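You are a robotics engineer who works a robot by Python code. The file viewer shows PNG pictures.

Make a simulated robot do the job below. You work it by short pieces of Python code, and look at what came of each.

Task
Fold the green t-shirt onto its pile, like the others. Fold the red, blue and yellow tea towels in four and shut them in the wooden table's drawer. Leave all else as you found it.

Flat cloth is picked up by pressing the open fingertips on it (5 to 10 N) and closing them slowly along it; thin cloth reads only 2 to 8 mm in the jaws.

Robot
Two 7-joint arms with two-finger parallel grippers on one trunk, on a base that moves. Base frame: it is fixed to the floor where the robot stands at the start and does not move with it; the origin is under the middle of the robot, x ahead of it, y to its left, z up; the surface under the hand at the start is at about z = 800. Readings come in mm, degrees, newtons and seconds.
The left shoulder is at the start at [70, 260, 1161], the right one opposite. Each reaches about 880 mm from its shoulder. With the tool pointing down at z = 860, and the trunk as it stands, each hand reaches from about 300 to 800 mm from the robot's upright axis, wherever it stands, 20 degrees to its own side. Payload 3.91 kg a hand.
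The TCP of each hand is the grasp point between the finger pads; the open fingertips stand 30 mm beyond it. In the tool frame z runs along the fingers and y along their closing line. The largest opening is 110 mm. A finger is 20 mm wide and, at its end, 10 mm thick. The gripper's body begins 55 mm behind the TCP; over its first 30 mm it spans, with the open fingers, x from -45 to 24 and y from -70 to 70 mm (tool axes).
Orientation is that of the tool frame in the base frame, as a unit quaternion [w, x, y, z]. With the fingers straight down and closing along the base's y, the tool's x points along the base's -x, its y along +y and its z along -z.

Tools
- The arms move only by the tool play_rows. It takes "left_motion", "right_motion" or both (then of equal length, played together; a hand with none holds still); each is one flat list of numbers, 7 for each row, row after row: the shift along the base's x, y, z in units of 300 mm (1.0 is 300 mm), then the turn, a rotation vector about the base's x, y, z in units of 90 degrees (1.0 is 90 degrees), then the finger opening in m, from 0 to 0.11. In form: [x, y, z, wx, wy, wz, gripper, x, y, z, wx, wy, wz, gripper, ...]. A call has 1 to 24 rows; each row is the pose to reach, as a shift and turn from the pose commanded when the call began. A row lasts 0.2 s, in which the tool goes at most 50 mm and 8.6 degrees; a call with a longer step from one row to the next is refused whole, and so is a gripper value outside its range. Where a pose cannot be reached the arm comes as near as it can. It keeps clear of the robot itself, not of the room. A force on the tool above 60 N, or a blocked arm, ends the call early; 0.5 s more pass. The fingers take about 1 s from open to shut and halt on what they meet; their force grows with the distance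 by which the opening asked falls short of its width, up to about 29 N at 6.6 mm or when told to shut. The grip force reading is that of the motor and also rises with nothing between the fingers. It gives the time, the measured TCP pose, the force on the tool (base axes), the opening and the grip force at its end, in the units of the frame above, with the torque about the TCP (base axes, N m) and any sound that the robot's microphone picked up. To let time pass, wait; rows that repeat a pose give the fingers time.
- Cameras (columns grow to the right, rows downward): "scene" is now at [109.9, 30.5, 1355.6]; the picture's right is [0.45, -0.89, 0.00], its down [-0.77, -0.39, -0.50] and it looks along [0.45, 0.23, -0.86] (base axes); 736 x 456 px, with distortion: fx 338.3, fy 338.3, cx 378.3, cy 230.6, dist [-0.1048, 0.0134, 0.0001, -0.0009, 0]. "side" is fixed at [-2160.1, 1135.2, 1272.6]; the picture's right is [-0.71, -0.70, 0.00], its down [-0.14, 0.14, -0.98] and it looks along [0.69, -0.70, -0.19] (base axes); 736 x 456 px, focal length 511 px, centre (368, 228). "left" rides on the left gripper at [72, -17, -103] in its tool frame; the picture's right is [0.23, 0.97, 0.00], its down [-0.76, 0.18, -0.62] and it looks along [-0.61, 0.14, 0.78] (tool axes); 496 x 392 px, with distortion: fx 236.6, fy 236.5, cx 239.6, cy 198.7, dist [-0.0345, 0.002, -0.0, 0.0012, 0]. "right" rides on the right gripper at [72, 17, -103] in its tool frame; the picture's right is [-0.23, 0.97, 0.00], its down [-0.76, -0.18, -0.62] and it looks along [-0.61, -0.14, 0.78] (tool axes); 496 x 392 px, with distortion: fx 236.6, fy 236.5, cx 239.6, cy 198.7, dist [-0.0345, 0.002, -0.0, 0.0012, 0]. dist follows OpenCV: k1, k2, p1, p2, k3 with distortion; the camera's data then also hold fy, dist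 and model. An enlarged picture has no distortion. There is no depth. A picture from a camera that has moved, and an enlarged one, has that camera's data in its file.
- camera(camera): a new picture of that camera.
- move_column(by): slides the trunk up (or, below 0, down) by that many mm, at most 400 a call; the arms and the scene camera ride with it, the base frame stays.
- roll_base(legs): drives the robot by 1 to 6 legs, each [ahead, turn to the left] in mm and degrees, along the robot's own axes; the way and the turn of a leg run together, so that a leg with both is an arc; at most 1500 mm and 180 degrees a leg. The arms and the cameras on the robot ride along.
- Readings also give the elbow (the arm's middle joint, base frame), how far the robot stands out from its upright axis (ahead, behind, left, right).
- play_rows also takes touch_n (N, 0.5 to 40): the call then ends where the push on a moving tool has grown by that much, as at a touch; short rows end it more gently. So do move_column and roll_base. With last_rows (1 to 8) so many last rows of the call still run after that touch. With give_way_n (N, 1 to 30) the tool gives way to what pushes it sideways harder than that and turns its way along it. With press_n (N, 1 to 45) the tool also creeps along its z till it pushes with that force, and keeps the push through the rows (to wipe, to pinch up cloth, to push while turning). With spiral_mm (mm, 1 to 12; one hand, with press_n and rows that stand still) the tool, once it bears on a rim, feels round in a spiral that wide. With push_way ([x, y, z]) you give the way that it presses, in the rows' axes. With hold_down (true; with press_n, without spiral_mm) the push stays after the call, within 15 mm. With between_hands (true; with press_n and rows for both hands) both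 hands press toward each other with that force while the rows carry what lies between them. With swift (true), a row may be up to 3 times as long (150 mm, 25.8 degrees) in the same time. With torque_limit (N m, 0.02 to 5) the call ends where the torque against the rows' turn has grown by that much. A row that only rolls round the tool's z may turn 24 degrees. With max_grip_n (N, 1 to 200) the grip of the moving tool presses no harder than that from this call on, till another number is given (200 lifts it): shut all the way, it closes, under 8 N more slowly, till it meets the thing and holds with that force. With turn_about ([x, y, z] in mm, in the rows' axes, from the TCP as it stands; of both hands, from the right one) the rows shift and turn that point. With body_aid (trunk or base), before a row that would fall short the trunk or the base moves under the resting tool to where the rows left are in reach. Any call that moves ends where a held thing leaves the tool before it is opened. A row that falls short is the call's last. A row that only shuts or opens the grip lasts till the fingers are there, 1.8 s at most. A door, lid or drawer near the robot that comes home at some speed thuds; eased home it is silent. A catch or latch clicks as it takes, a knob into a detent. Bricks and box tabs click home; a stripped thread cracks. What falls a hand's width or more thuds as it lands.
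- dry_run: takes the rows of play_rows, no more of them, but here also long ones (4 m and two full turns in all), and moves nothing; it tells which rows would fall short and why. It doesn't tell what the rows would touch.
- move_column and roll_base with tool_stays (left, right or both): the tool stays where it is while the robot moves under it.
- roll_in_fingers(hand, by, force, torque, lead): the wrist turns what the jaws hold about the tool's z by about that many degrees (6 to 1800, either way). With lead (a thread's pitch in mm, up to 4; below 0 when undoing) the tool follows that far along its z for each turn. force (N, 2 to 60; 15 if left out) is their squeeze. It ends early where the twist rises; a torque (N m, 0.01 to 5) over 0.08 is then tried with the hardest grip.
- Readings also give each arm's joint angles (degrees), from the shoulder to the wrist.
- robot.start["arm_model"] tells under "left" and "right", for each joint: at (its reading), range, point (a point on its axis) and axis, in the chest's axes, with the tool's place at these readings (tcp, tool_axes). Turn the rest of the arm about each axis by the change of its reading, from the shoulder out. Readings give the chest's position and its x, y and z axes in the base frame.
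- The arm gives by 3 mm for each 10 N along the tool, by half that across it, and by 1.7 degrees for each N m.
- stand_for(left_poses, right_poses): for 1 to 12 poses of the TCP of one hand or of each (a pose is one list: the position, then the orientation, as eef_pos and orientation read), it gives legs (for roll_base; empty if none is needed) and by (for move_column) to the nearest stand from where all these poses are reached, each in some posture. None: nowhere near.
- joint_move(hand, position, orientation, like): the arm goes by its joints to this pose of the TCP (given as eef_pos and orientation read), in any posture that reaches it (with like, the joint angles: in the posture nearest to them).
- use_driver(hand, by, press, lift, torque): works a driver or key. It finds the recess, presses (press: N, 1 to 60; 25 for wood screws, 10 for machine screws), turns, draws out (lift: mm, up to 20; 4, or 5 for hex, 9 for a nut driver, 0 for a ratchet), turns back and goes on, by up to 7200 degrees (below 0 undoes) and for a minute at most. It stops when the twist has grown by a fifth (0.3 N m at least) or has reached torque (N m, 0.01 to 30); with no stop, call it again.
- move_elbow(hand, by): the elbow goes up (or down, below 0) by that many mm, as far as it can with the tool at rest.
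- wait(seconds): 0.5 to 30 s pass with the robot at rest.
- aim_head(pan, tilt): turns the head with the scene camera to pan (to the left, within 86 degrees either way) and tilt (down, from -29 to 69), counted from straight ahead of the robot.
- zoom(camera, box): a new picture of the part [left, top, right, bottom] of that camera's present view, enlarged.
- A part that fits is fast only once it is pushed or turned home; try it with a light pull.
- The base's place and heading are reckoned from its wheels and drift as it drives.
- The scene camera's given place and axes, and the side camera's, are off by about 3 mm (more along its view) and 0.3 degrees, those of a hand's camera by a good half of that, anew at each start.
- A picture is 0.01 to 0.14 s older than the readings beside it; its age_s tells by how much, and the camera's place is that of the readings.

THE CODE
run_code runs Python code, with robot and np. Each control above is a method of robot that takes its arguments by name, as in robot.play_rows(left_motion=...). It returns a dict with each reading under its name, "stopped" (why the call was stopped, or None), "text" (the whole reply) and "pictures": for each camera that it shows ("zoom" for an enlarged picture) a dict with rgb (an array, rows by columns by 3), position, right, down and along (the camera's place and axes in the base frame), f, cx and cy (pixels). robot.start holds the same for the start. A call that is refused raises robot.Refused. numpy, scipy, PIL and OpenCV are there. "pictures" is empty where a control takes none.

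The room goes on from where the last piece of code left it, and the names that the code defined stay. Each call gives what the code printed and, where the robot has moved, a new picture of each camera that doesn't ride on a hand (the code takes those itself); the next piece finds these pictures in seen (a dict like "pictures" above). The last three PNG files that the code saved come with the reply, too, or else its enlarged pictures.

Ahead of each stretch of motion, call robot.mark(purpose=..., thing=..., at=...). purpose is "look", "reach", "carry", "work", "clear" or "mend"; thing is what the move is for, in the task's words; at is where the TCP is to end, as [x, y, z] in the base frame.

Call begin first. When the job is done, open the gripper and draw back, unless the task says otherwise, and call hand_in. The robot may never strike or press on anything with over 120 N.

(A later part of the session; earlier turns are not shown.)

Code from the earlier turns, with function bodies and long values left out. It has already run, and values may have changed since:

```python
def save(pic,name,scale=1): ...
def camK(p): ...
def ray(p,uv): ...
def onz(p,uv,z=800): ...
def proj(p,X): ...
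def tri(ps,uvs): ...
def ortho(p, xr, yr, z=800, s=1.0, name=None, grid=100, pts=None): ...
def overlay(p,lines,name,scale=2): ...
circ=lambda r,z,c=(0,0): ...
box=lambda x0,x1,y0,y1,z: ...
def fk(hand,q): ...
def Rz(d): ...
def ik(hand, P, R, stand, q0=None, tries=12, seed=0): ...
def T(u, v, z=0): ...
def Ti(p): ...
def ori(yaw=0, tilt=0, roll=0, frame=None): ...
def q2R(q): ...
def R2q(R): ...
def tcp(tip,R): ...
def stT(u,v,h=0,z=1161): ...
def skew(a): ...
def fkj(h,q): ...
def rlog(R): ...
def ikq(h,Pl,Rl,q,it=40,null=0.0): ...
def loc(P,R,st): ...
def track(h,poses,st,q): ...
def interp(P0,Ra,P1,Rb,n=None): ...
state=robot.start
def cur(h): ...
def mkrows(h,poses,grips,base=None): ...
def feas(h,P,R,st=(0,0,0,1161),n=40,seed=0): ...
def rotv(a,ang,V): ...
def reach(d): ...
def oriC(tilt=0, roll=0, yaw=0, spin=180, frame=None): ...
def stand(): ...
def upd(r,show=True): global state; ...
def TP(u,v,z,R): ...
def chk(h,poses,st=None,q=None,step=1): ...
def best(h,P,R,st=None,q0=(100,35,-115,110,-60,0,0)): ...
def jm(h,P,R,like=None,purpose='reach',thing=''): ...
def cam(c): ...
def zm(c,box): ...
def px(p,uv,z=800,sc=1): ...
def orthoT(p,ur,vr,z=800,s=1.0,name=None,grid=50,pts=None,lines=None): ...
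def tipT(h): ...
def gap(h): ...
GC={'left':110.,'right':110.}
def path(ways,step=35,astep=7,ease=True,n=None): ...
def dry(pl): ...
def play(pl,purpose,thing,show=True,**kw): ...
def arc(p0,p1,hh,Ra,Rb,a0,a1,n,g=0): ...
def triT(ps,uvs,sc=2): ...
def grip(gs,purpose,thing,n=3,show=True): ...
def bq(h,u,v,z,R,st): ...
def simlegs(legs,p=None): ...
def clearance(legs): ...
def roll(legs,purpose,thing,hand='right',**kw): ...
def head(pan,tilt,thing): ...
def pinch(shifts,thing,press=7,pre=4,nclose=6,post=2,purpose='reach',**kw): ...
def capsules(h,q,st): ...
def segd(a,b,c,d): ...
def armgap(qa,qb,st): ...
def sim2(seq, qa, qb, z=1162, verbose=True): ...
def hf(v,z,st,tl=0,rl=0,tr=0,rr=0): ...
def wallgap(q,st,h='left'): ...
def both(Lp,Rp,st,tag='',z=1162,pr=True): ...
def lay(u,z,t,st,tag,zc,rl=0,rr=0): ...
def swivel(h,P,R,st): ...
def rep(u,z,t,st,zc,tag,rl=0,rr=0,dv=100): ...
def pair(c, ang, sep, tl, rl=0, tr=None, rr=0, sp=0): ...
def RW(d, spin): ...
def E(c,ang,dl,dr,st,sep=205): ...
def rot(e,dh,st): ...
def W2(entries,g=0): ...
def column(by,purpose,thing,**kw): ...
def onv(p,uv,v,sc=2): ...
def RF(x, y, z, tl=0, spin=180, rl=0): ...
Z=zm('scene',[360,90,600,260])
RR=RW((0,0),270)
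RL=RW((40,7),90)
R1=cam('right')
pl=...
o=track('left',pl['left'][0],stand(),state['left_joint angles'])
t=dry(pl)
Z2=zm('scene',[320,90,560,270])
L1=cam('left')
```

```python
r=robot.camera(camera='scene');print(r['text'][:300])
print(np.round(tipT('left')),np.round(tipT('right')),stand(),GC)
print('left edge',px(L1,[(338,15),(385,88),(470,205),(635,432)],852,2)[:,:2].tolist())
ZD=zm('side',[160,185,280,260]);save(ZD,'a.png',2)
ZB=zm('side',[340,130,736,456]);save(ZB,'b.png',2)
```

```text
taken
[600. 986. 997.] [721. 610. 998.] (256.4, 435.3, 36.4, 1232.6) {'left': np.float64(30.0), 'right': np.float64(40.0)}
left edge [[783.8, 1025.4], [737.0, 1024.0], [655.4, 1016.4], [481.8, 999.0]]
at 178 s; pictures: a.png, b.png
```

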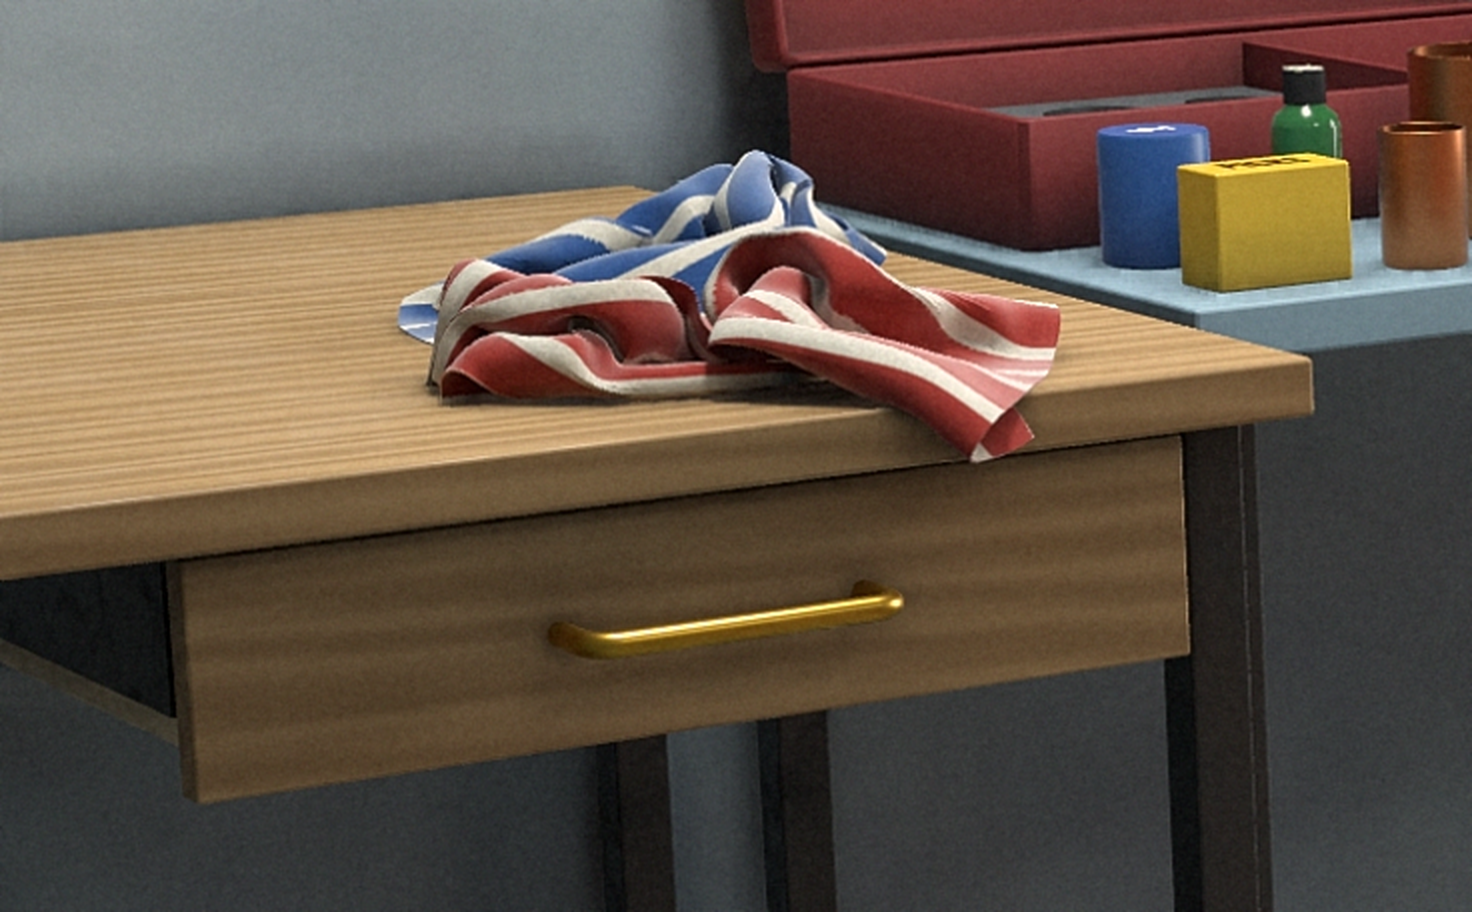

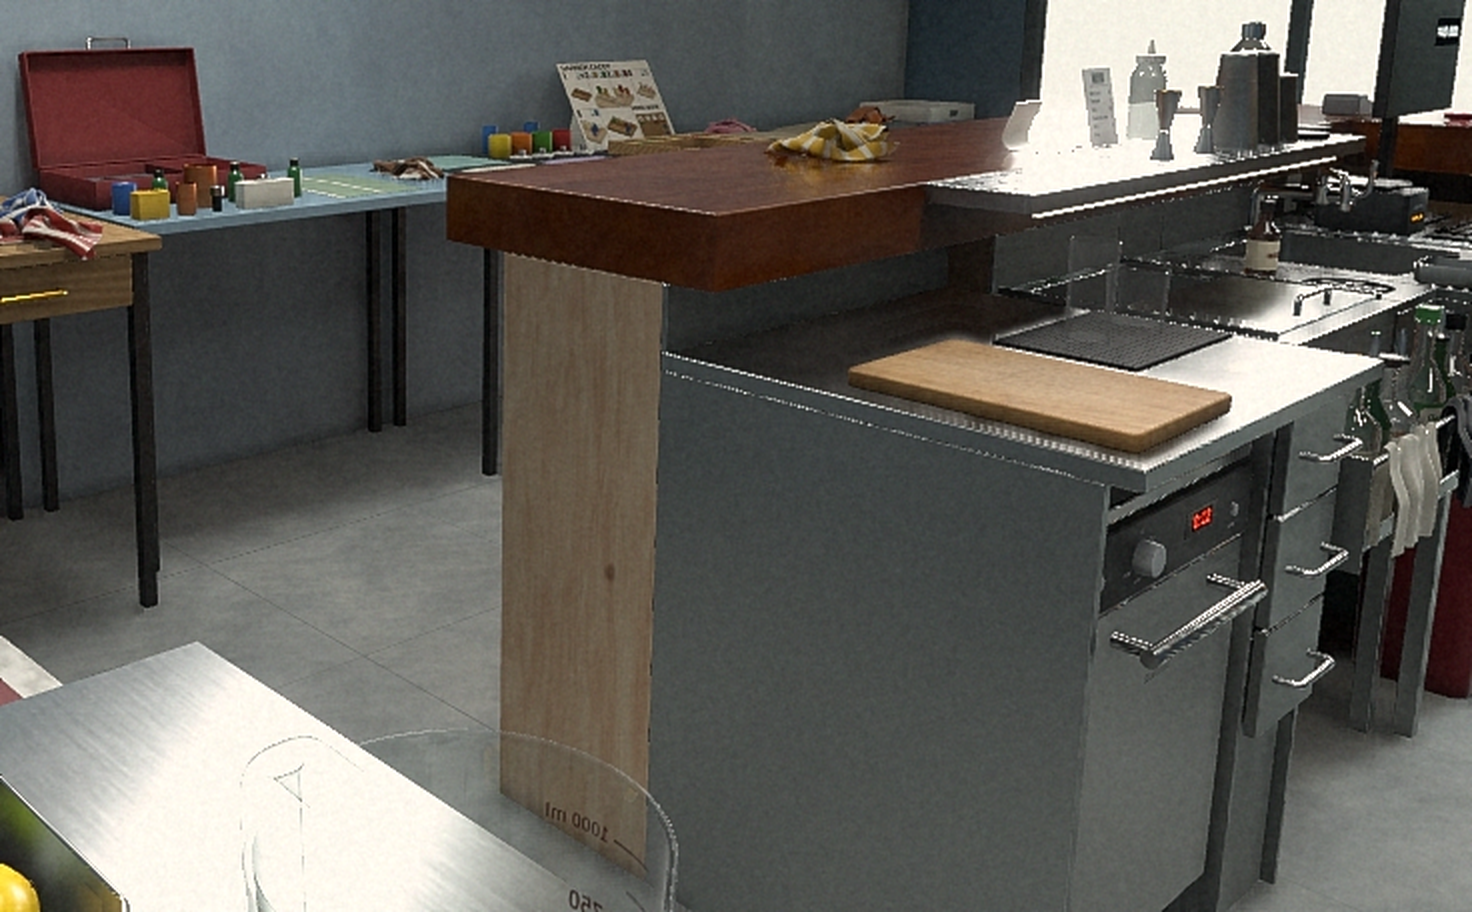

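```python
legs=[[-250,0],[0,-100],[160,0]];clearance(legs)
roll(legs,'reach','red tea towel')
head(4,56,'red tea towel')
S=cam('scene');orthoT(S,(150,850),(-550,50),810,1.6,'a.png')
```

```text
end [112.1 155.  -58.2] column (array([-174.,   97.]), array([249., 505.])) arms (array([-142., -390.]), array([ 780., 1012.]))
t=185.4 stopped: None | base uv [119. 153.] hd -53.8 chest z 1232.5
   left tip uvz [ 608.  -285.3  995.5] F [0.5, 0.0, -0.4] gap 29.6 grip 0.1 q [ 110   22 -117   94  -54   -1 -108]
   right tip uvz [ 221.9 -368.6  997.5] F [0.0, 0.0, 0.3] gap 41.6 grip 0.0 q [ 118   31 -118  122  -67    5  -25]
at 187 s; pictures: scene, side, a.png
```

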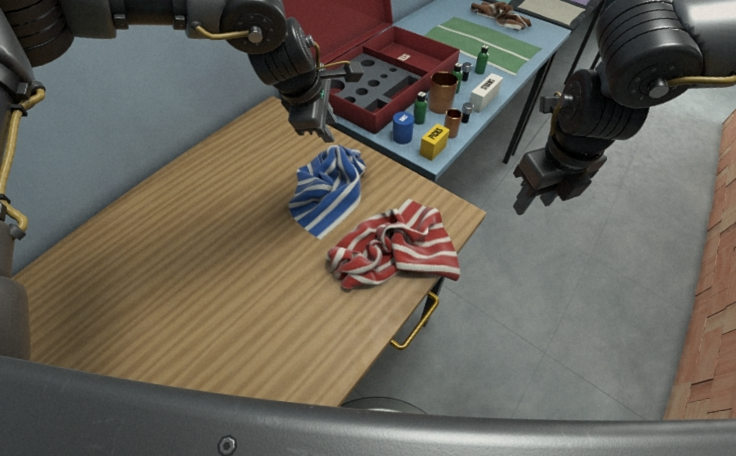

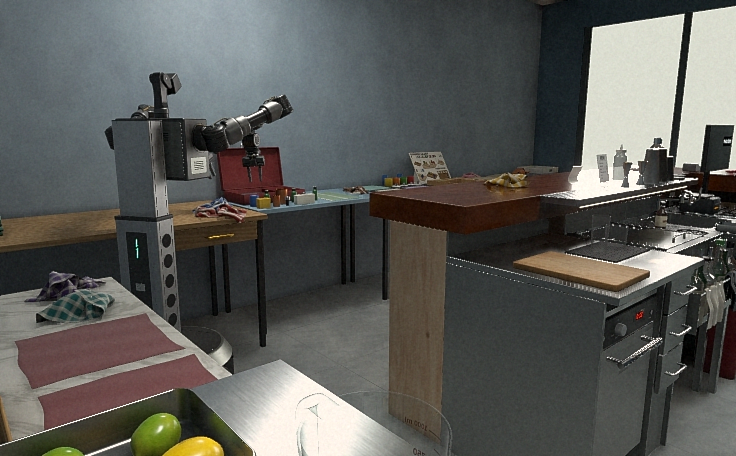

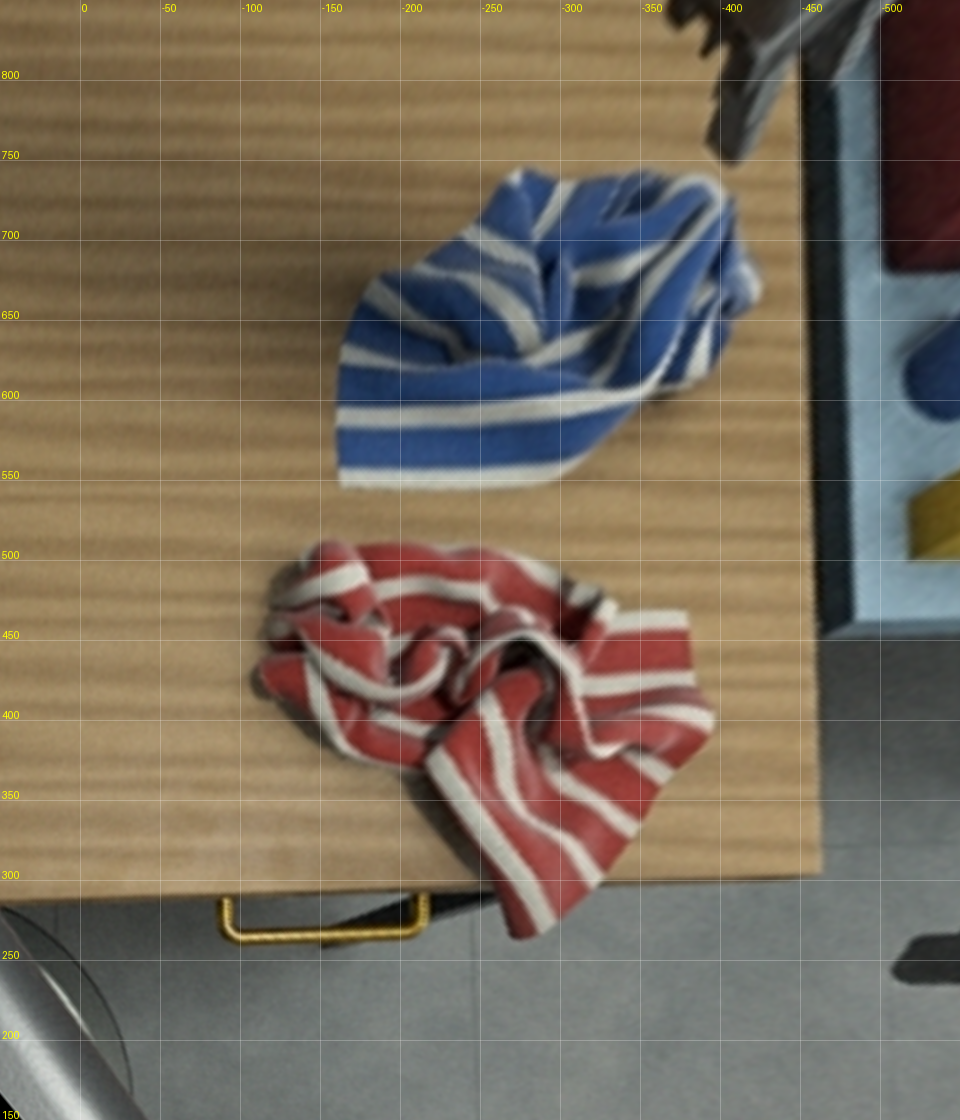

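```python
import time
ps=cam('scene');pl_=cam('left');pr_=cam('right');pside=cam('side')
save(ps,'s.png',2);save(pl_,'l.png',2);save(pr_,'r.png',2)
print(state.keys())
```

```text
dict_keys(['stopped', 'text', 'clock', 'left_eef_pos', 'left_orientation', 'left_wrist_force', 'left_ft_torque', 'left_finger_gap', 'left_grasp_force', 'left_joint angles', 'left_elbow', 'right_eef_pos', 'right_orientation', 'right_wrist_force', 'right_ft_torque', 'right_finger_gap', 'right_grasp_force', 'right_joint angles', 'right_elbow', 'trunk travel left (down, up)', 'robot x, y, heading', 'stands out', 'chest position', 'chest axes', 'head pan, tilt', 'pictures'])
at 187 s; pictures: s.png, l.png, r.png
```

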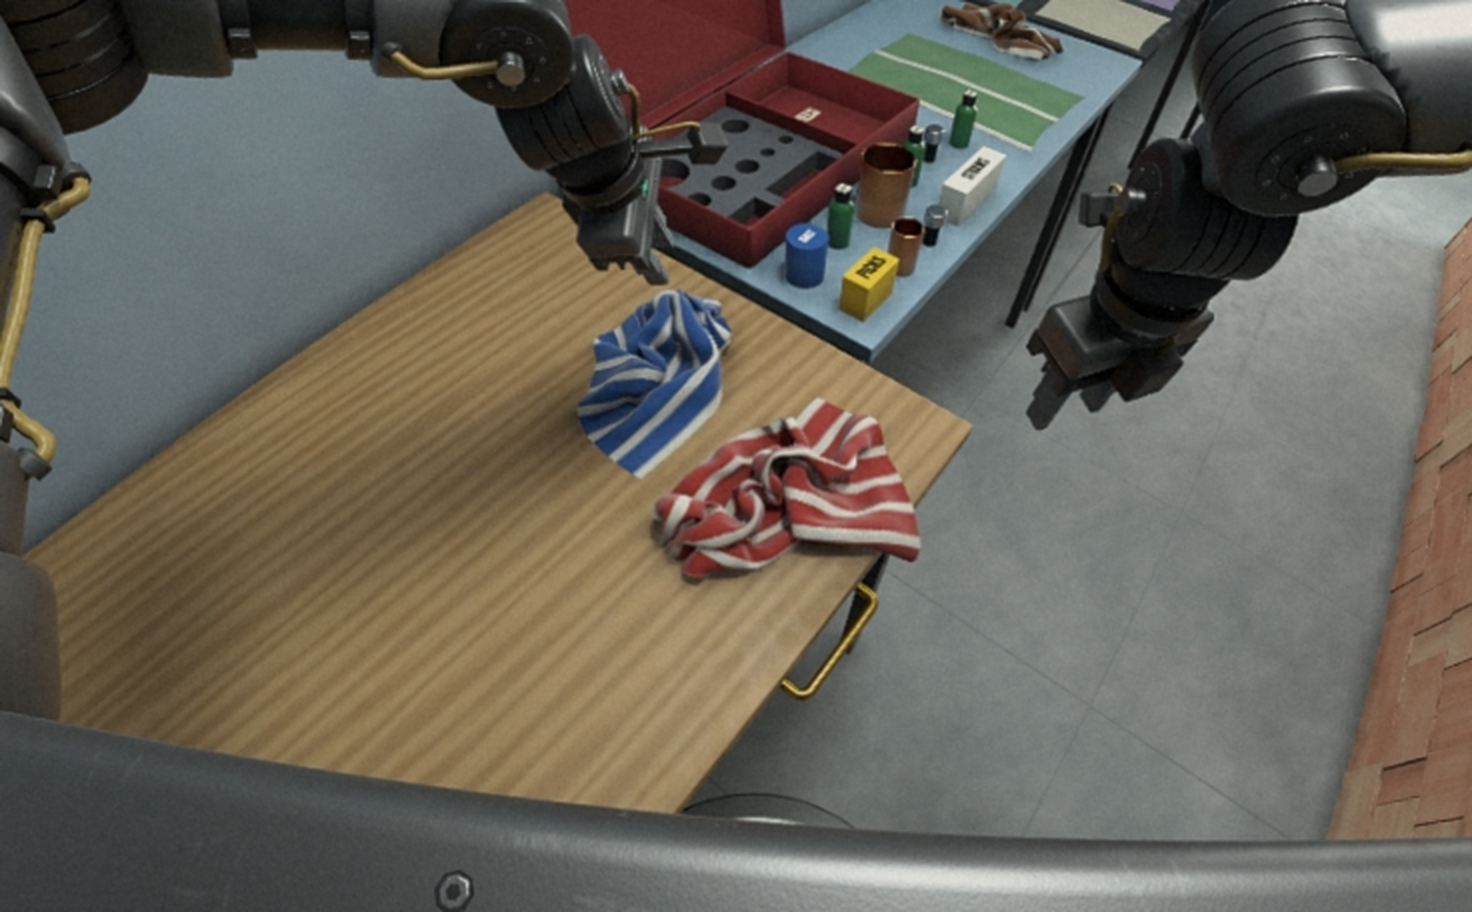

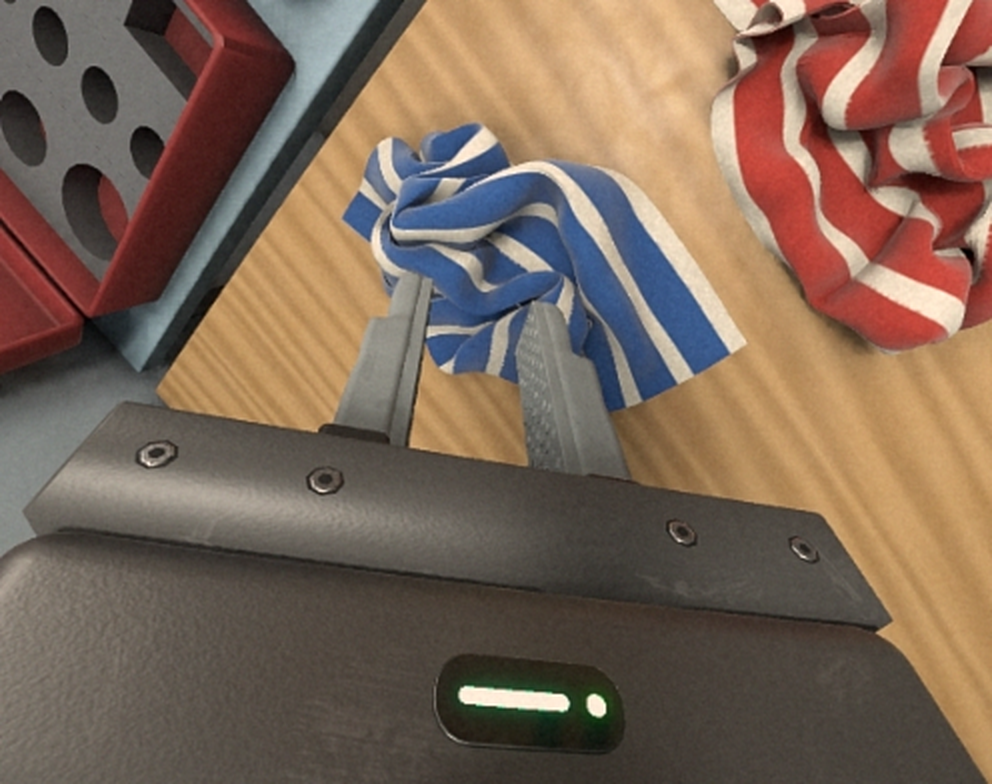

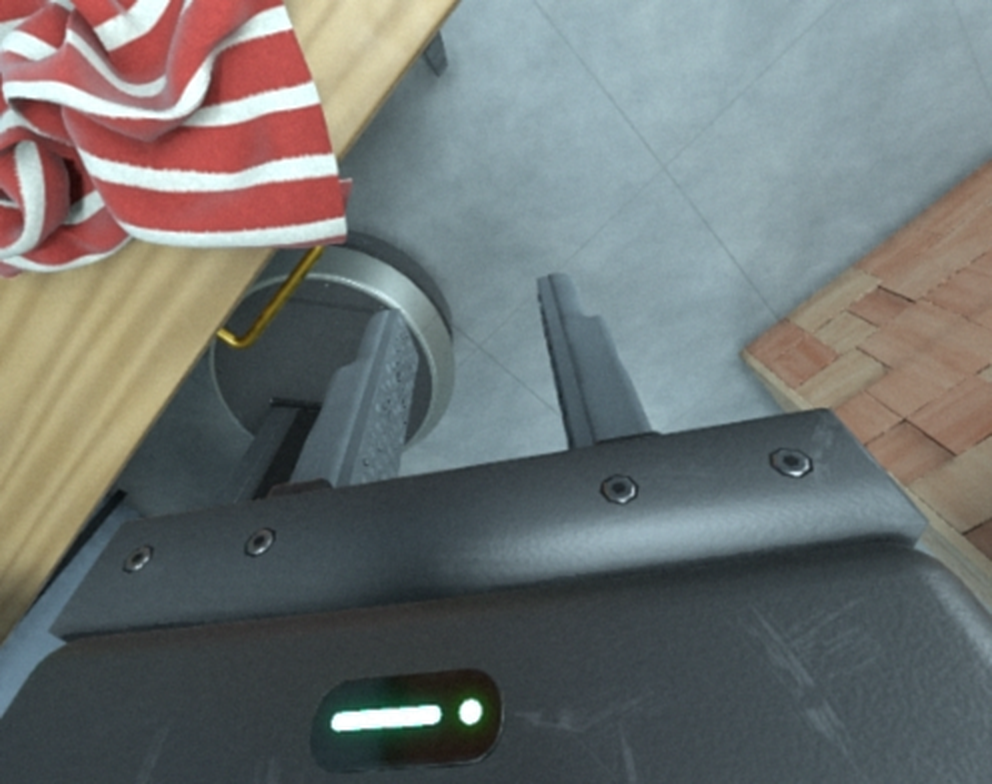

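```python
zr=zm('scene',(310,180,480,300));save(zr,'zr.png',1.5)
orthoT(zr,(220,560),(-440,-60),z=808,s=2.5,name='o.png')
zb=zm('scene',(270,130,390,250));save(zb,'zb.png',1.5)
print(zr['rgb'].shape,zb['rgb'].shape)
```

```text
(454, 736, 3) (454, 736, 3)
at 187 s; pictures: zr.png, o.png, zb.png
```

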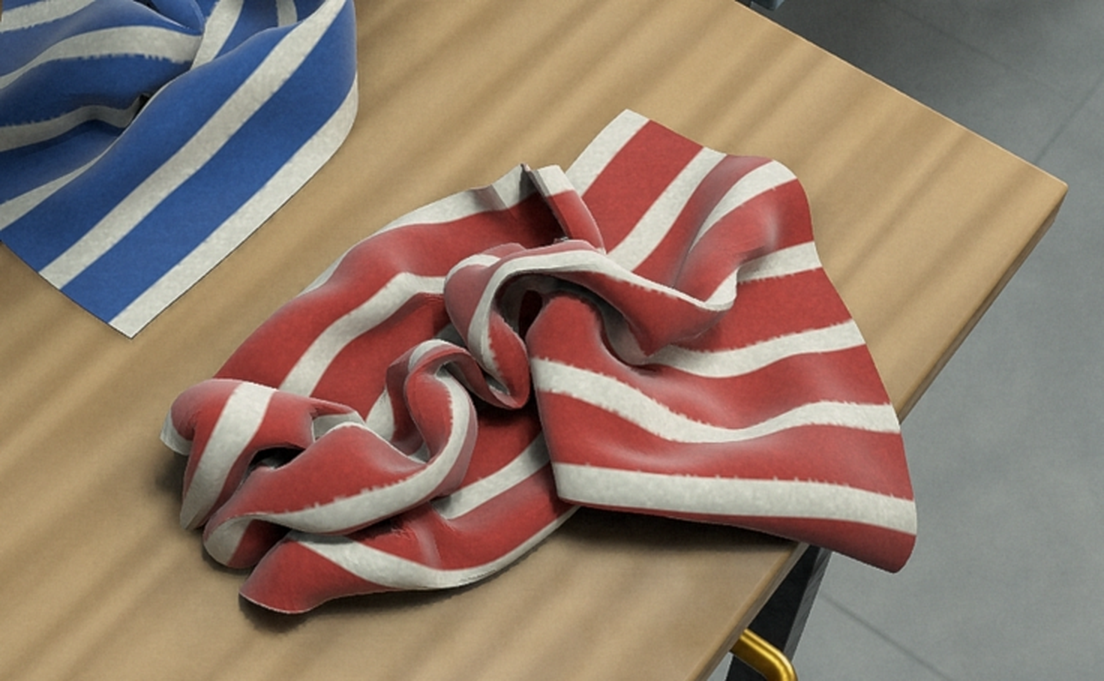

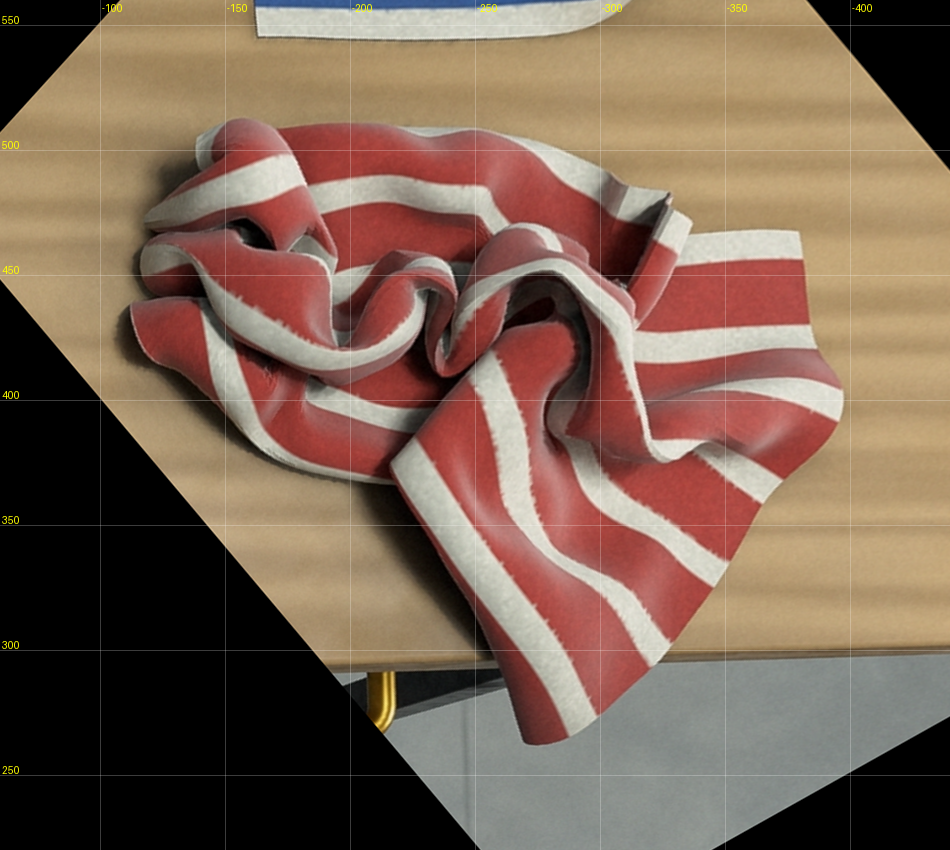

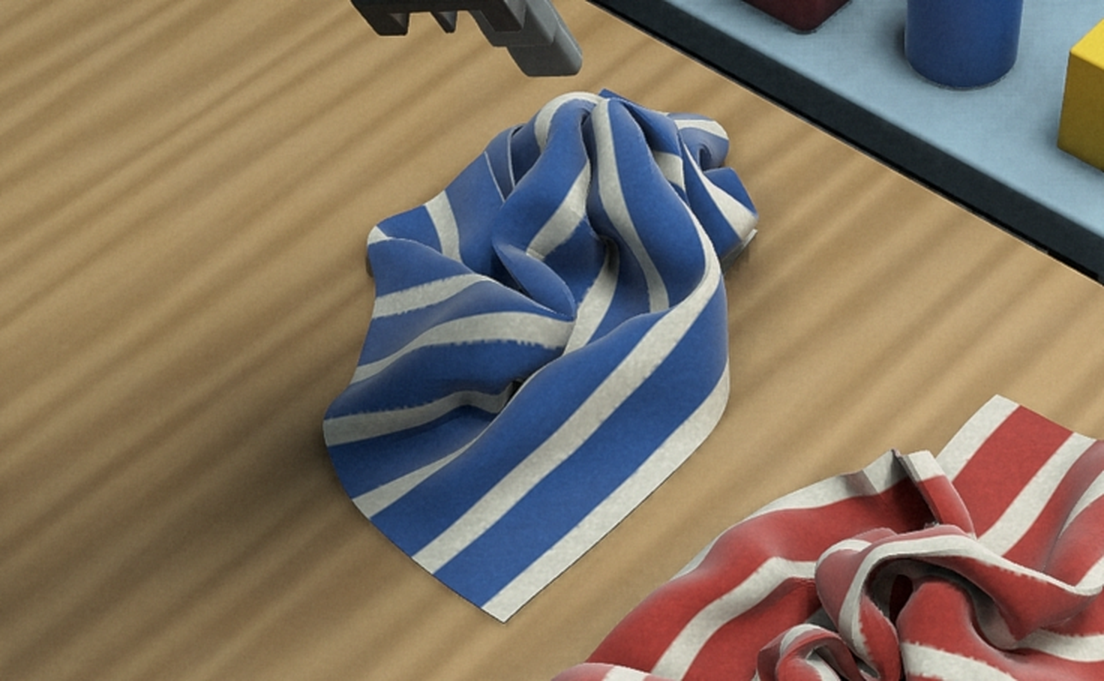

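```python
z1=zm('right',(110,60,210,140));save(z1,'z1.png',1.8)
z2=zm('scene',(420,245,480,295));save(z2,'z2.png',1.3)
z3=zm('left',(160,50,390,220));save(z3,'z3.png',2)
```

```text
at 187 s; pictures: z1.png, z2.png, z3.png
```

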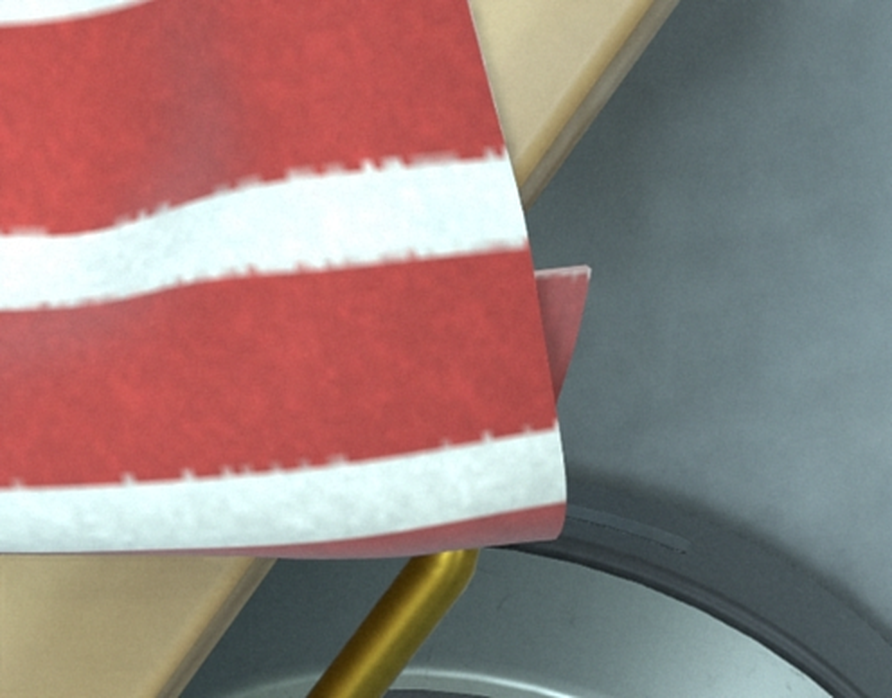

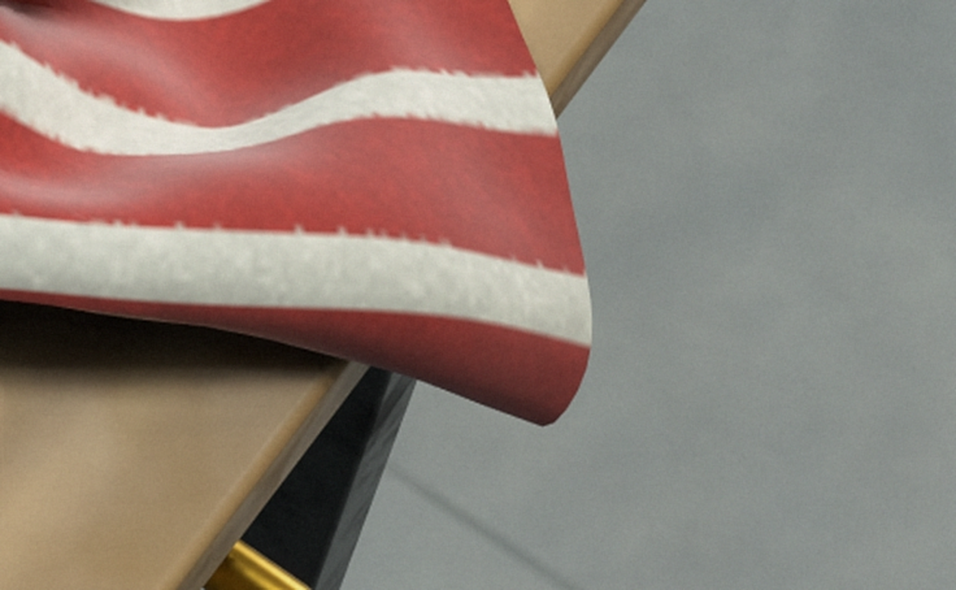

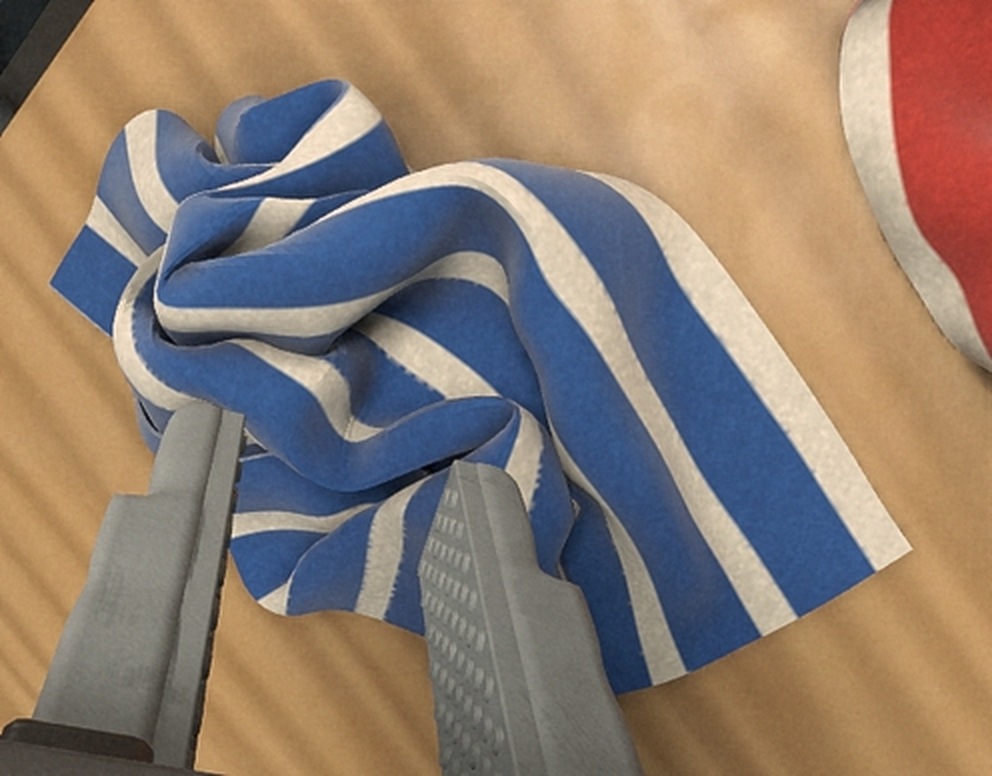

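```python
RA=oriC(0,0,spin=0)
RA=RW((8,0),0)
print(bq('left',456,-372,803,RW((0,0),0),stand()))
pl=path({'left':[((470,-365,930),RW((0,0),5),38),((456,-372,862),RW((0,0),0),40)]})
t=dry(pl)
tr=track('left',pl['left'][0],stand(),np.array(state['left_joint angles']))
print([armgap(q,np.array(state['right_joint angles']),stand()) for e,q,_ in tr], np.round(tr[-1][1]))
```

```text
(np.float64(13.3), [89, -20, -144, 43, -43, 34, -136])
dry(10 rows): every row is in reach
[220, 190, 155, 126, 105, 92, 89, 83, 80, 80] [  93.  -20. -135.   42.  -56.   35. -144.]
at 187 s; pictures: scene, side
```

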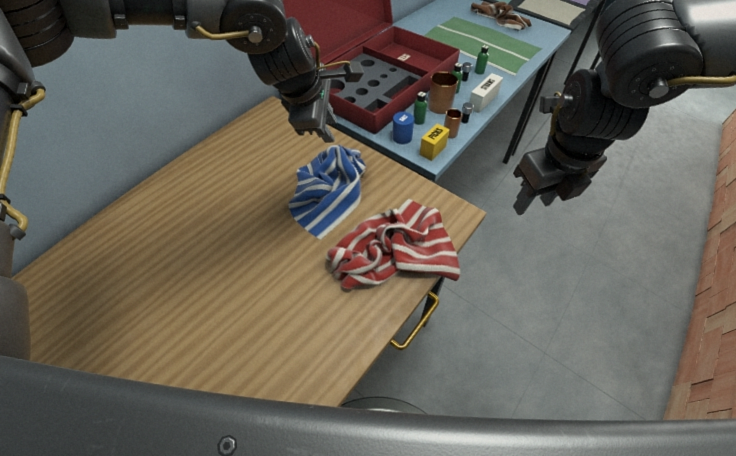

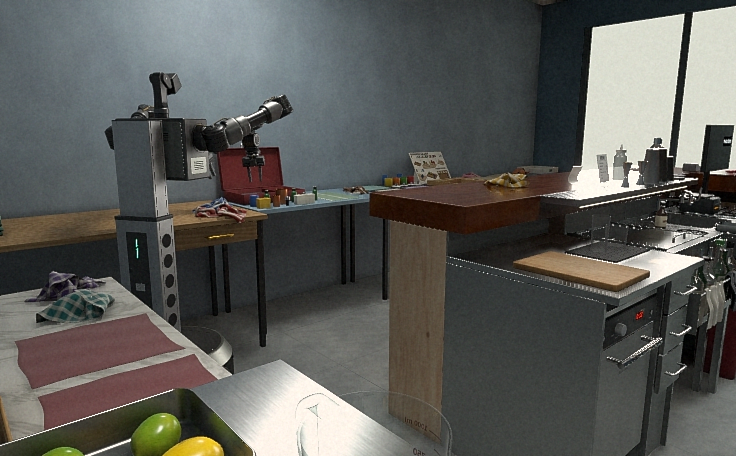

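```python
for d in [(0,0),(8,0),(14,0)]:
    print(d,bq('left',456,-372,800,RW(d,0),stand()))
RA=RW((10,0),0)
pl=path({'left':[((470,-365,930),RW((6,0),5),38),((450,-372,862),RA,40),((456,-372,800),RA,40)]})
t=dry(pl)
pl=path({'left':[((470,-362,930),RW((6,0),8),38),((450,-372,862),RA,40)]})
if 'every row' in t:
    play(pl,'reach','red tea towel')
    pL=cam('left');pS=cam('scene');save(pL,'l.png',2)
```

```text
(0, 0) (np.float64(13.6), [88, -20, -144, 43, -43, 34, -136])
(8, 0) (np.float64(26.2), [91, -20, -144, 50, -43, 25, -133])
(14, 0) (np.float64(22.5), [76, -20, -95, 28, -76, -20, -169])
dry(12 rows): left hand would fall short: row 8, 9, 10, 11, 12 (row 8: joint 2 at its end (1 is at the shoulder); short by 15.0 mm and 1.0 degrees; another posture of the arm reaches the last pose; with body_aid the robot looks for a place from which the rows are in reach)
at 187 s; pictures: scene, side
```

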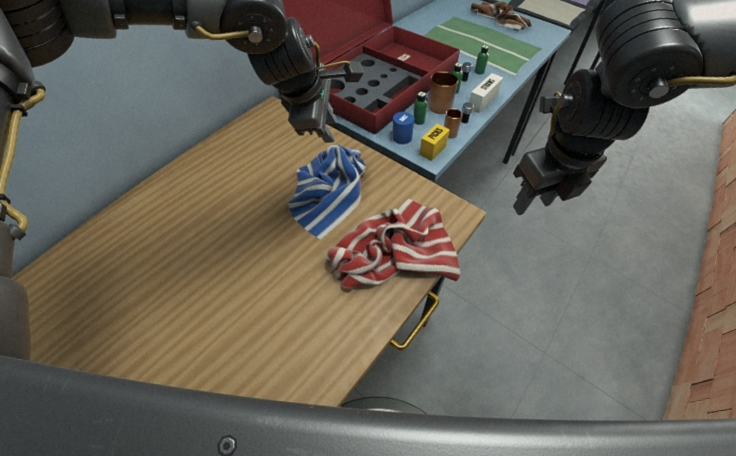

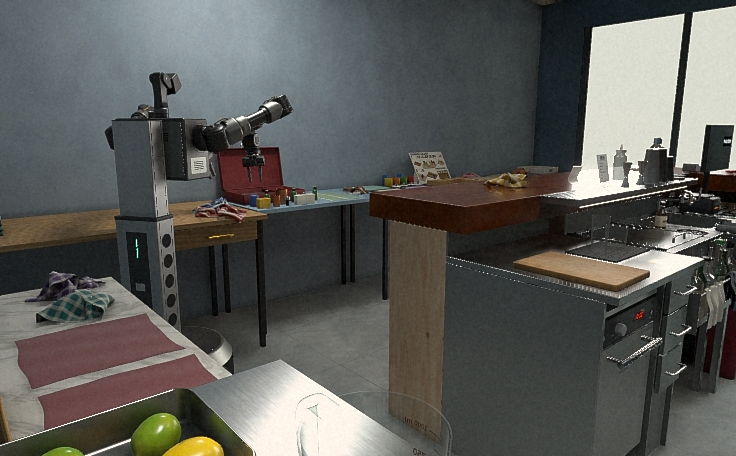

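```python
for hd in (-54,-60,-66,-72):
    for z in (1232,1180):
        for d in [(0,0),(8,0)]:
            print(hd,z,d,bq('left',456,-372,798,RW(d,0),stT(119,153,hd,z)))
clearance([[0,-12]])
```

```text
-54 1232 (0, 0) (np.float64(13.3), [88, -20, -144, 42, -43, 34, -137])
-54 1232 (8, 0) (np.float64(25.8), [91, -20, -144, 50, -44, 25, -133])
-54 1180 (0, 0) (np.float64(8.1), [95, -20, -144, 47, -43, 38, -134])
-54 1180 (8, 0) (np.float64(22.1), [98, -20, -144, 55, -43, 29, -129])
-60 1232 (0, 0) (np.float64(0.2), [86, -13, -133, 42, -56, 27, -145])
-60 1232 (8, 0) (np.float64(0.2), [85, -17, -133, 40, -62, 21, -145])
-60 1180 (0, 0) (np.float64(0.1), [93, -11, -130, 50, -59, 27, -143])
-60 1180 (8, 0) (np.float64(0.2), [93, -15, -130, 49, -64, 22, -142])
-66 1232 (0, 0) (np.float64(0.1), [88, -1, -125, 56, -58, 17, -142])
-66 1232 (8, 0) (np.float64(0.1), [87, -5, -126, 54, -64, 11, -140])
-66 1180 (0, 0) (np.float64(0.1), [94, 1, -124, 62, -60, 19, -139])
-66 1180 (8, 0) (np.float64(0.1), [94, -3, -125, 61, -65, 14, -137])
-72 1232 (0, 0) (np.float64(0.0), [88, 10, -122, 67, -59, 11, -138])
-72 1232 (8, 0) (np.float64(0.1), [88, 5, -123, 66, -64, 6, -135])
-72 1180 (0, 0) (np.float64(0.0), [95, 11, -122, 72, -62, 13, -135])
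-72 1180 (8, 0) (np.float64(0.0), [95, 7, -123, 72, -66, 9, -131])
end [118.8 152.6 -65.8] column (array([-69., 129.]), array([197., 354.])) arms (array([-121., -404.]), array([664.,  38.]))
at 187 s; pictures: none, as the robot has not moved
```

```python
roll([[0,-11]],'reach','red tea towel',hand='left')
RA=RW((0,0),0)
pl=path({'left':[((456,-372,868),RA,40)]})
t=dry(pl)
if 'every row' in t:
    play(pl,'reach','red tea towel')
    pL=cam('left');pS=cam('scene');save(pL,'l.png',2)
    orthoT(pL,(400,520),(-430,-290),z=803,s=6,name='o.png',grid=10)
```

```text
t=188.1 stopped: None | base uv [120. 153.] hd -65.0 chest z 1232.6
   left tip uvz [ 514.  -369.3  996.8] F [0.1, 0.0, -0.2] gap 29.6 grip 0.0 q [ 110   22 -117   94  -54   -1 -108]
   right tip uvz [ 119.2 -377.9  998. ] F [-0.1, 0.5, 0.4] gap 41.6 grip 0.1 q [ 118   31 -118  122  -67    5  -25]
dry(7 rows): every row is in reach
t=190.0 stopped: None | base uv [120. 153.] hd -65.0 chest z 1232.6
   left tip uvz [ 456.9 -371.8  867.6] F [0.4, -0.2, -0.5] gap 39.6 grip 0.0 q [  97   -1 -129   63  -57   24 -136]
   right tip uvz [ 120.4 -377.4  998.3] F [-0.1, 0.1, 0.2] gap 41.6 grip 0.1 q [ 118   31 -118  122  -67    5  -25]
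   ["left joints allow a turn about the tool's z of: [50.0, -330.0]"]
at 190 s; pictures: scene, side, l.png, o.png
```

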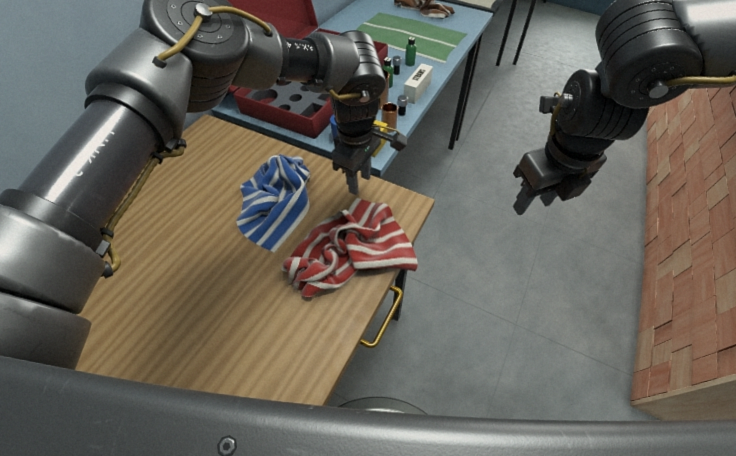

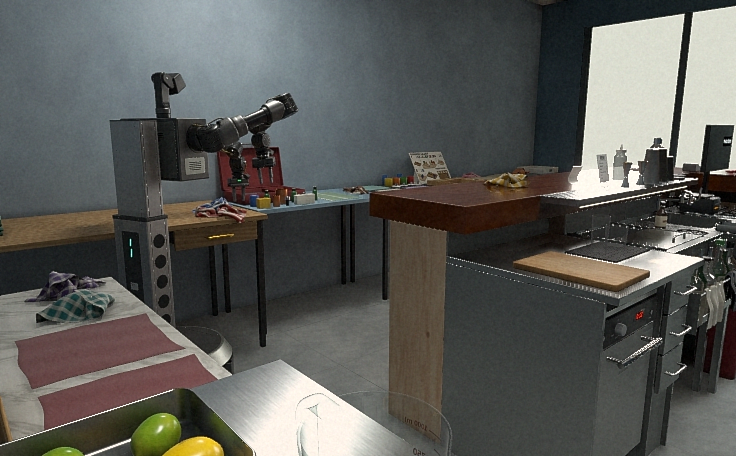

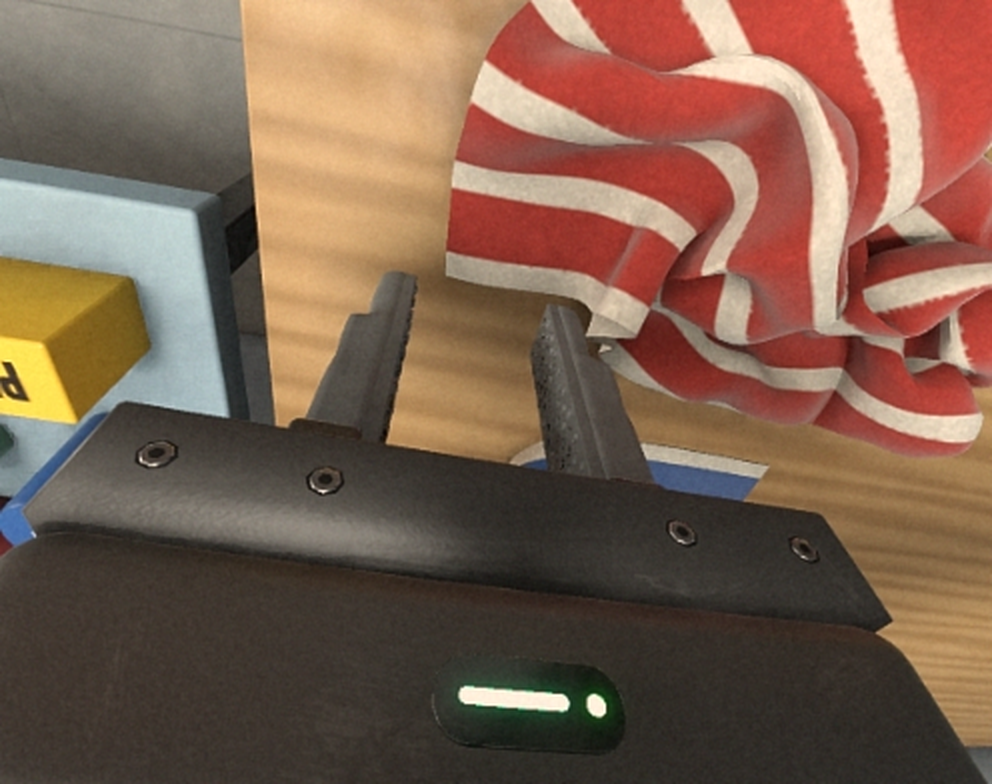

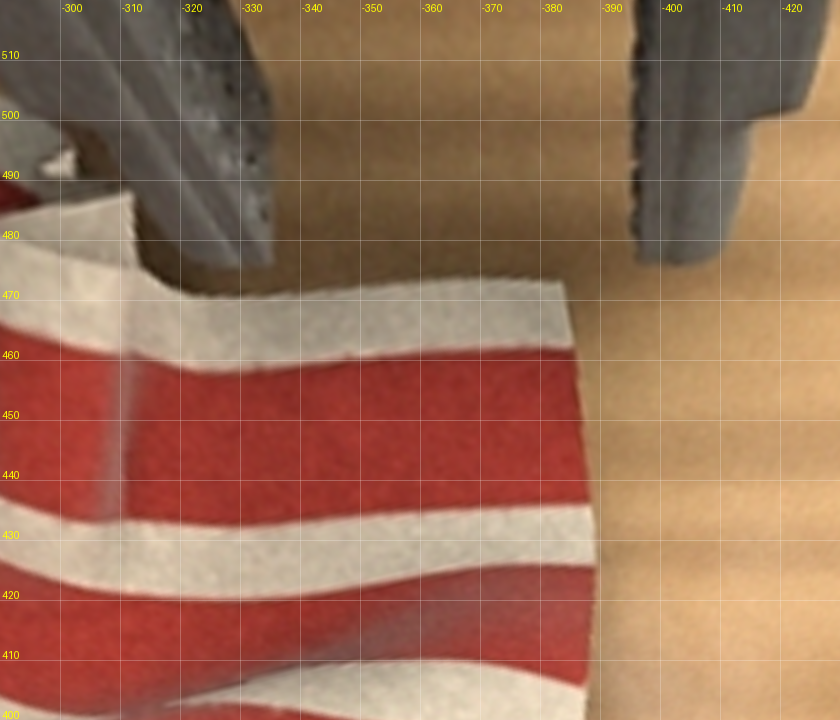

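```python
print(state['clock'], tipT('left'))
pl=path({'left':[((461,-376,806),RA,38)]})
play(pl,'reach','red tea towel',show=False)
pinch({'left':(0,17)},'red tea towel')
pL=cam('left');save(pL,'l.png',2)
```

```text
190.0 [ 456.93560278 -371.77116337  867.60095987]
t=193.7 stopped: None | base uv [120. 153.] hd -65.0 chest z 1232.6
   left tip uvz [ 460.6 -360.4  802. ] F [-0.6, -1.9, 6.4] gap 1.6 grip 28.9 q [  91   -2 -132   60  -53   19 -137]
   right tip uvz [ 119.7 -377.3  998.4] F [-0.1, 0.4, 0.4] gap 41.6 grip 0.0 q [ 118   31 -118  122  -67    5  -25]
   ["left joints allow a turn about the tool's z of: [40.0, -330.0]"]
at 194 s; pictures: scene, side, l.png
```

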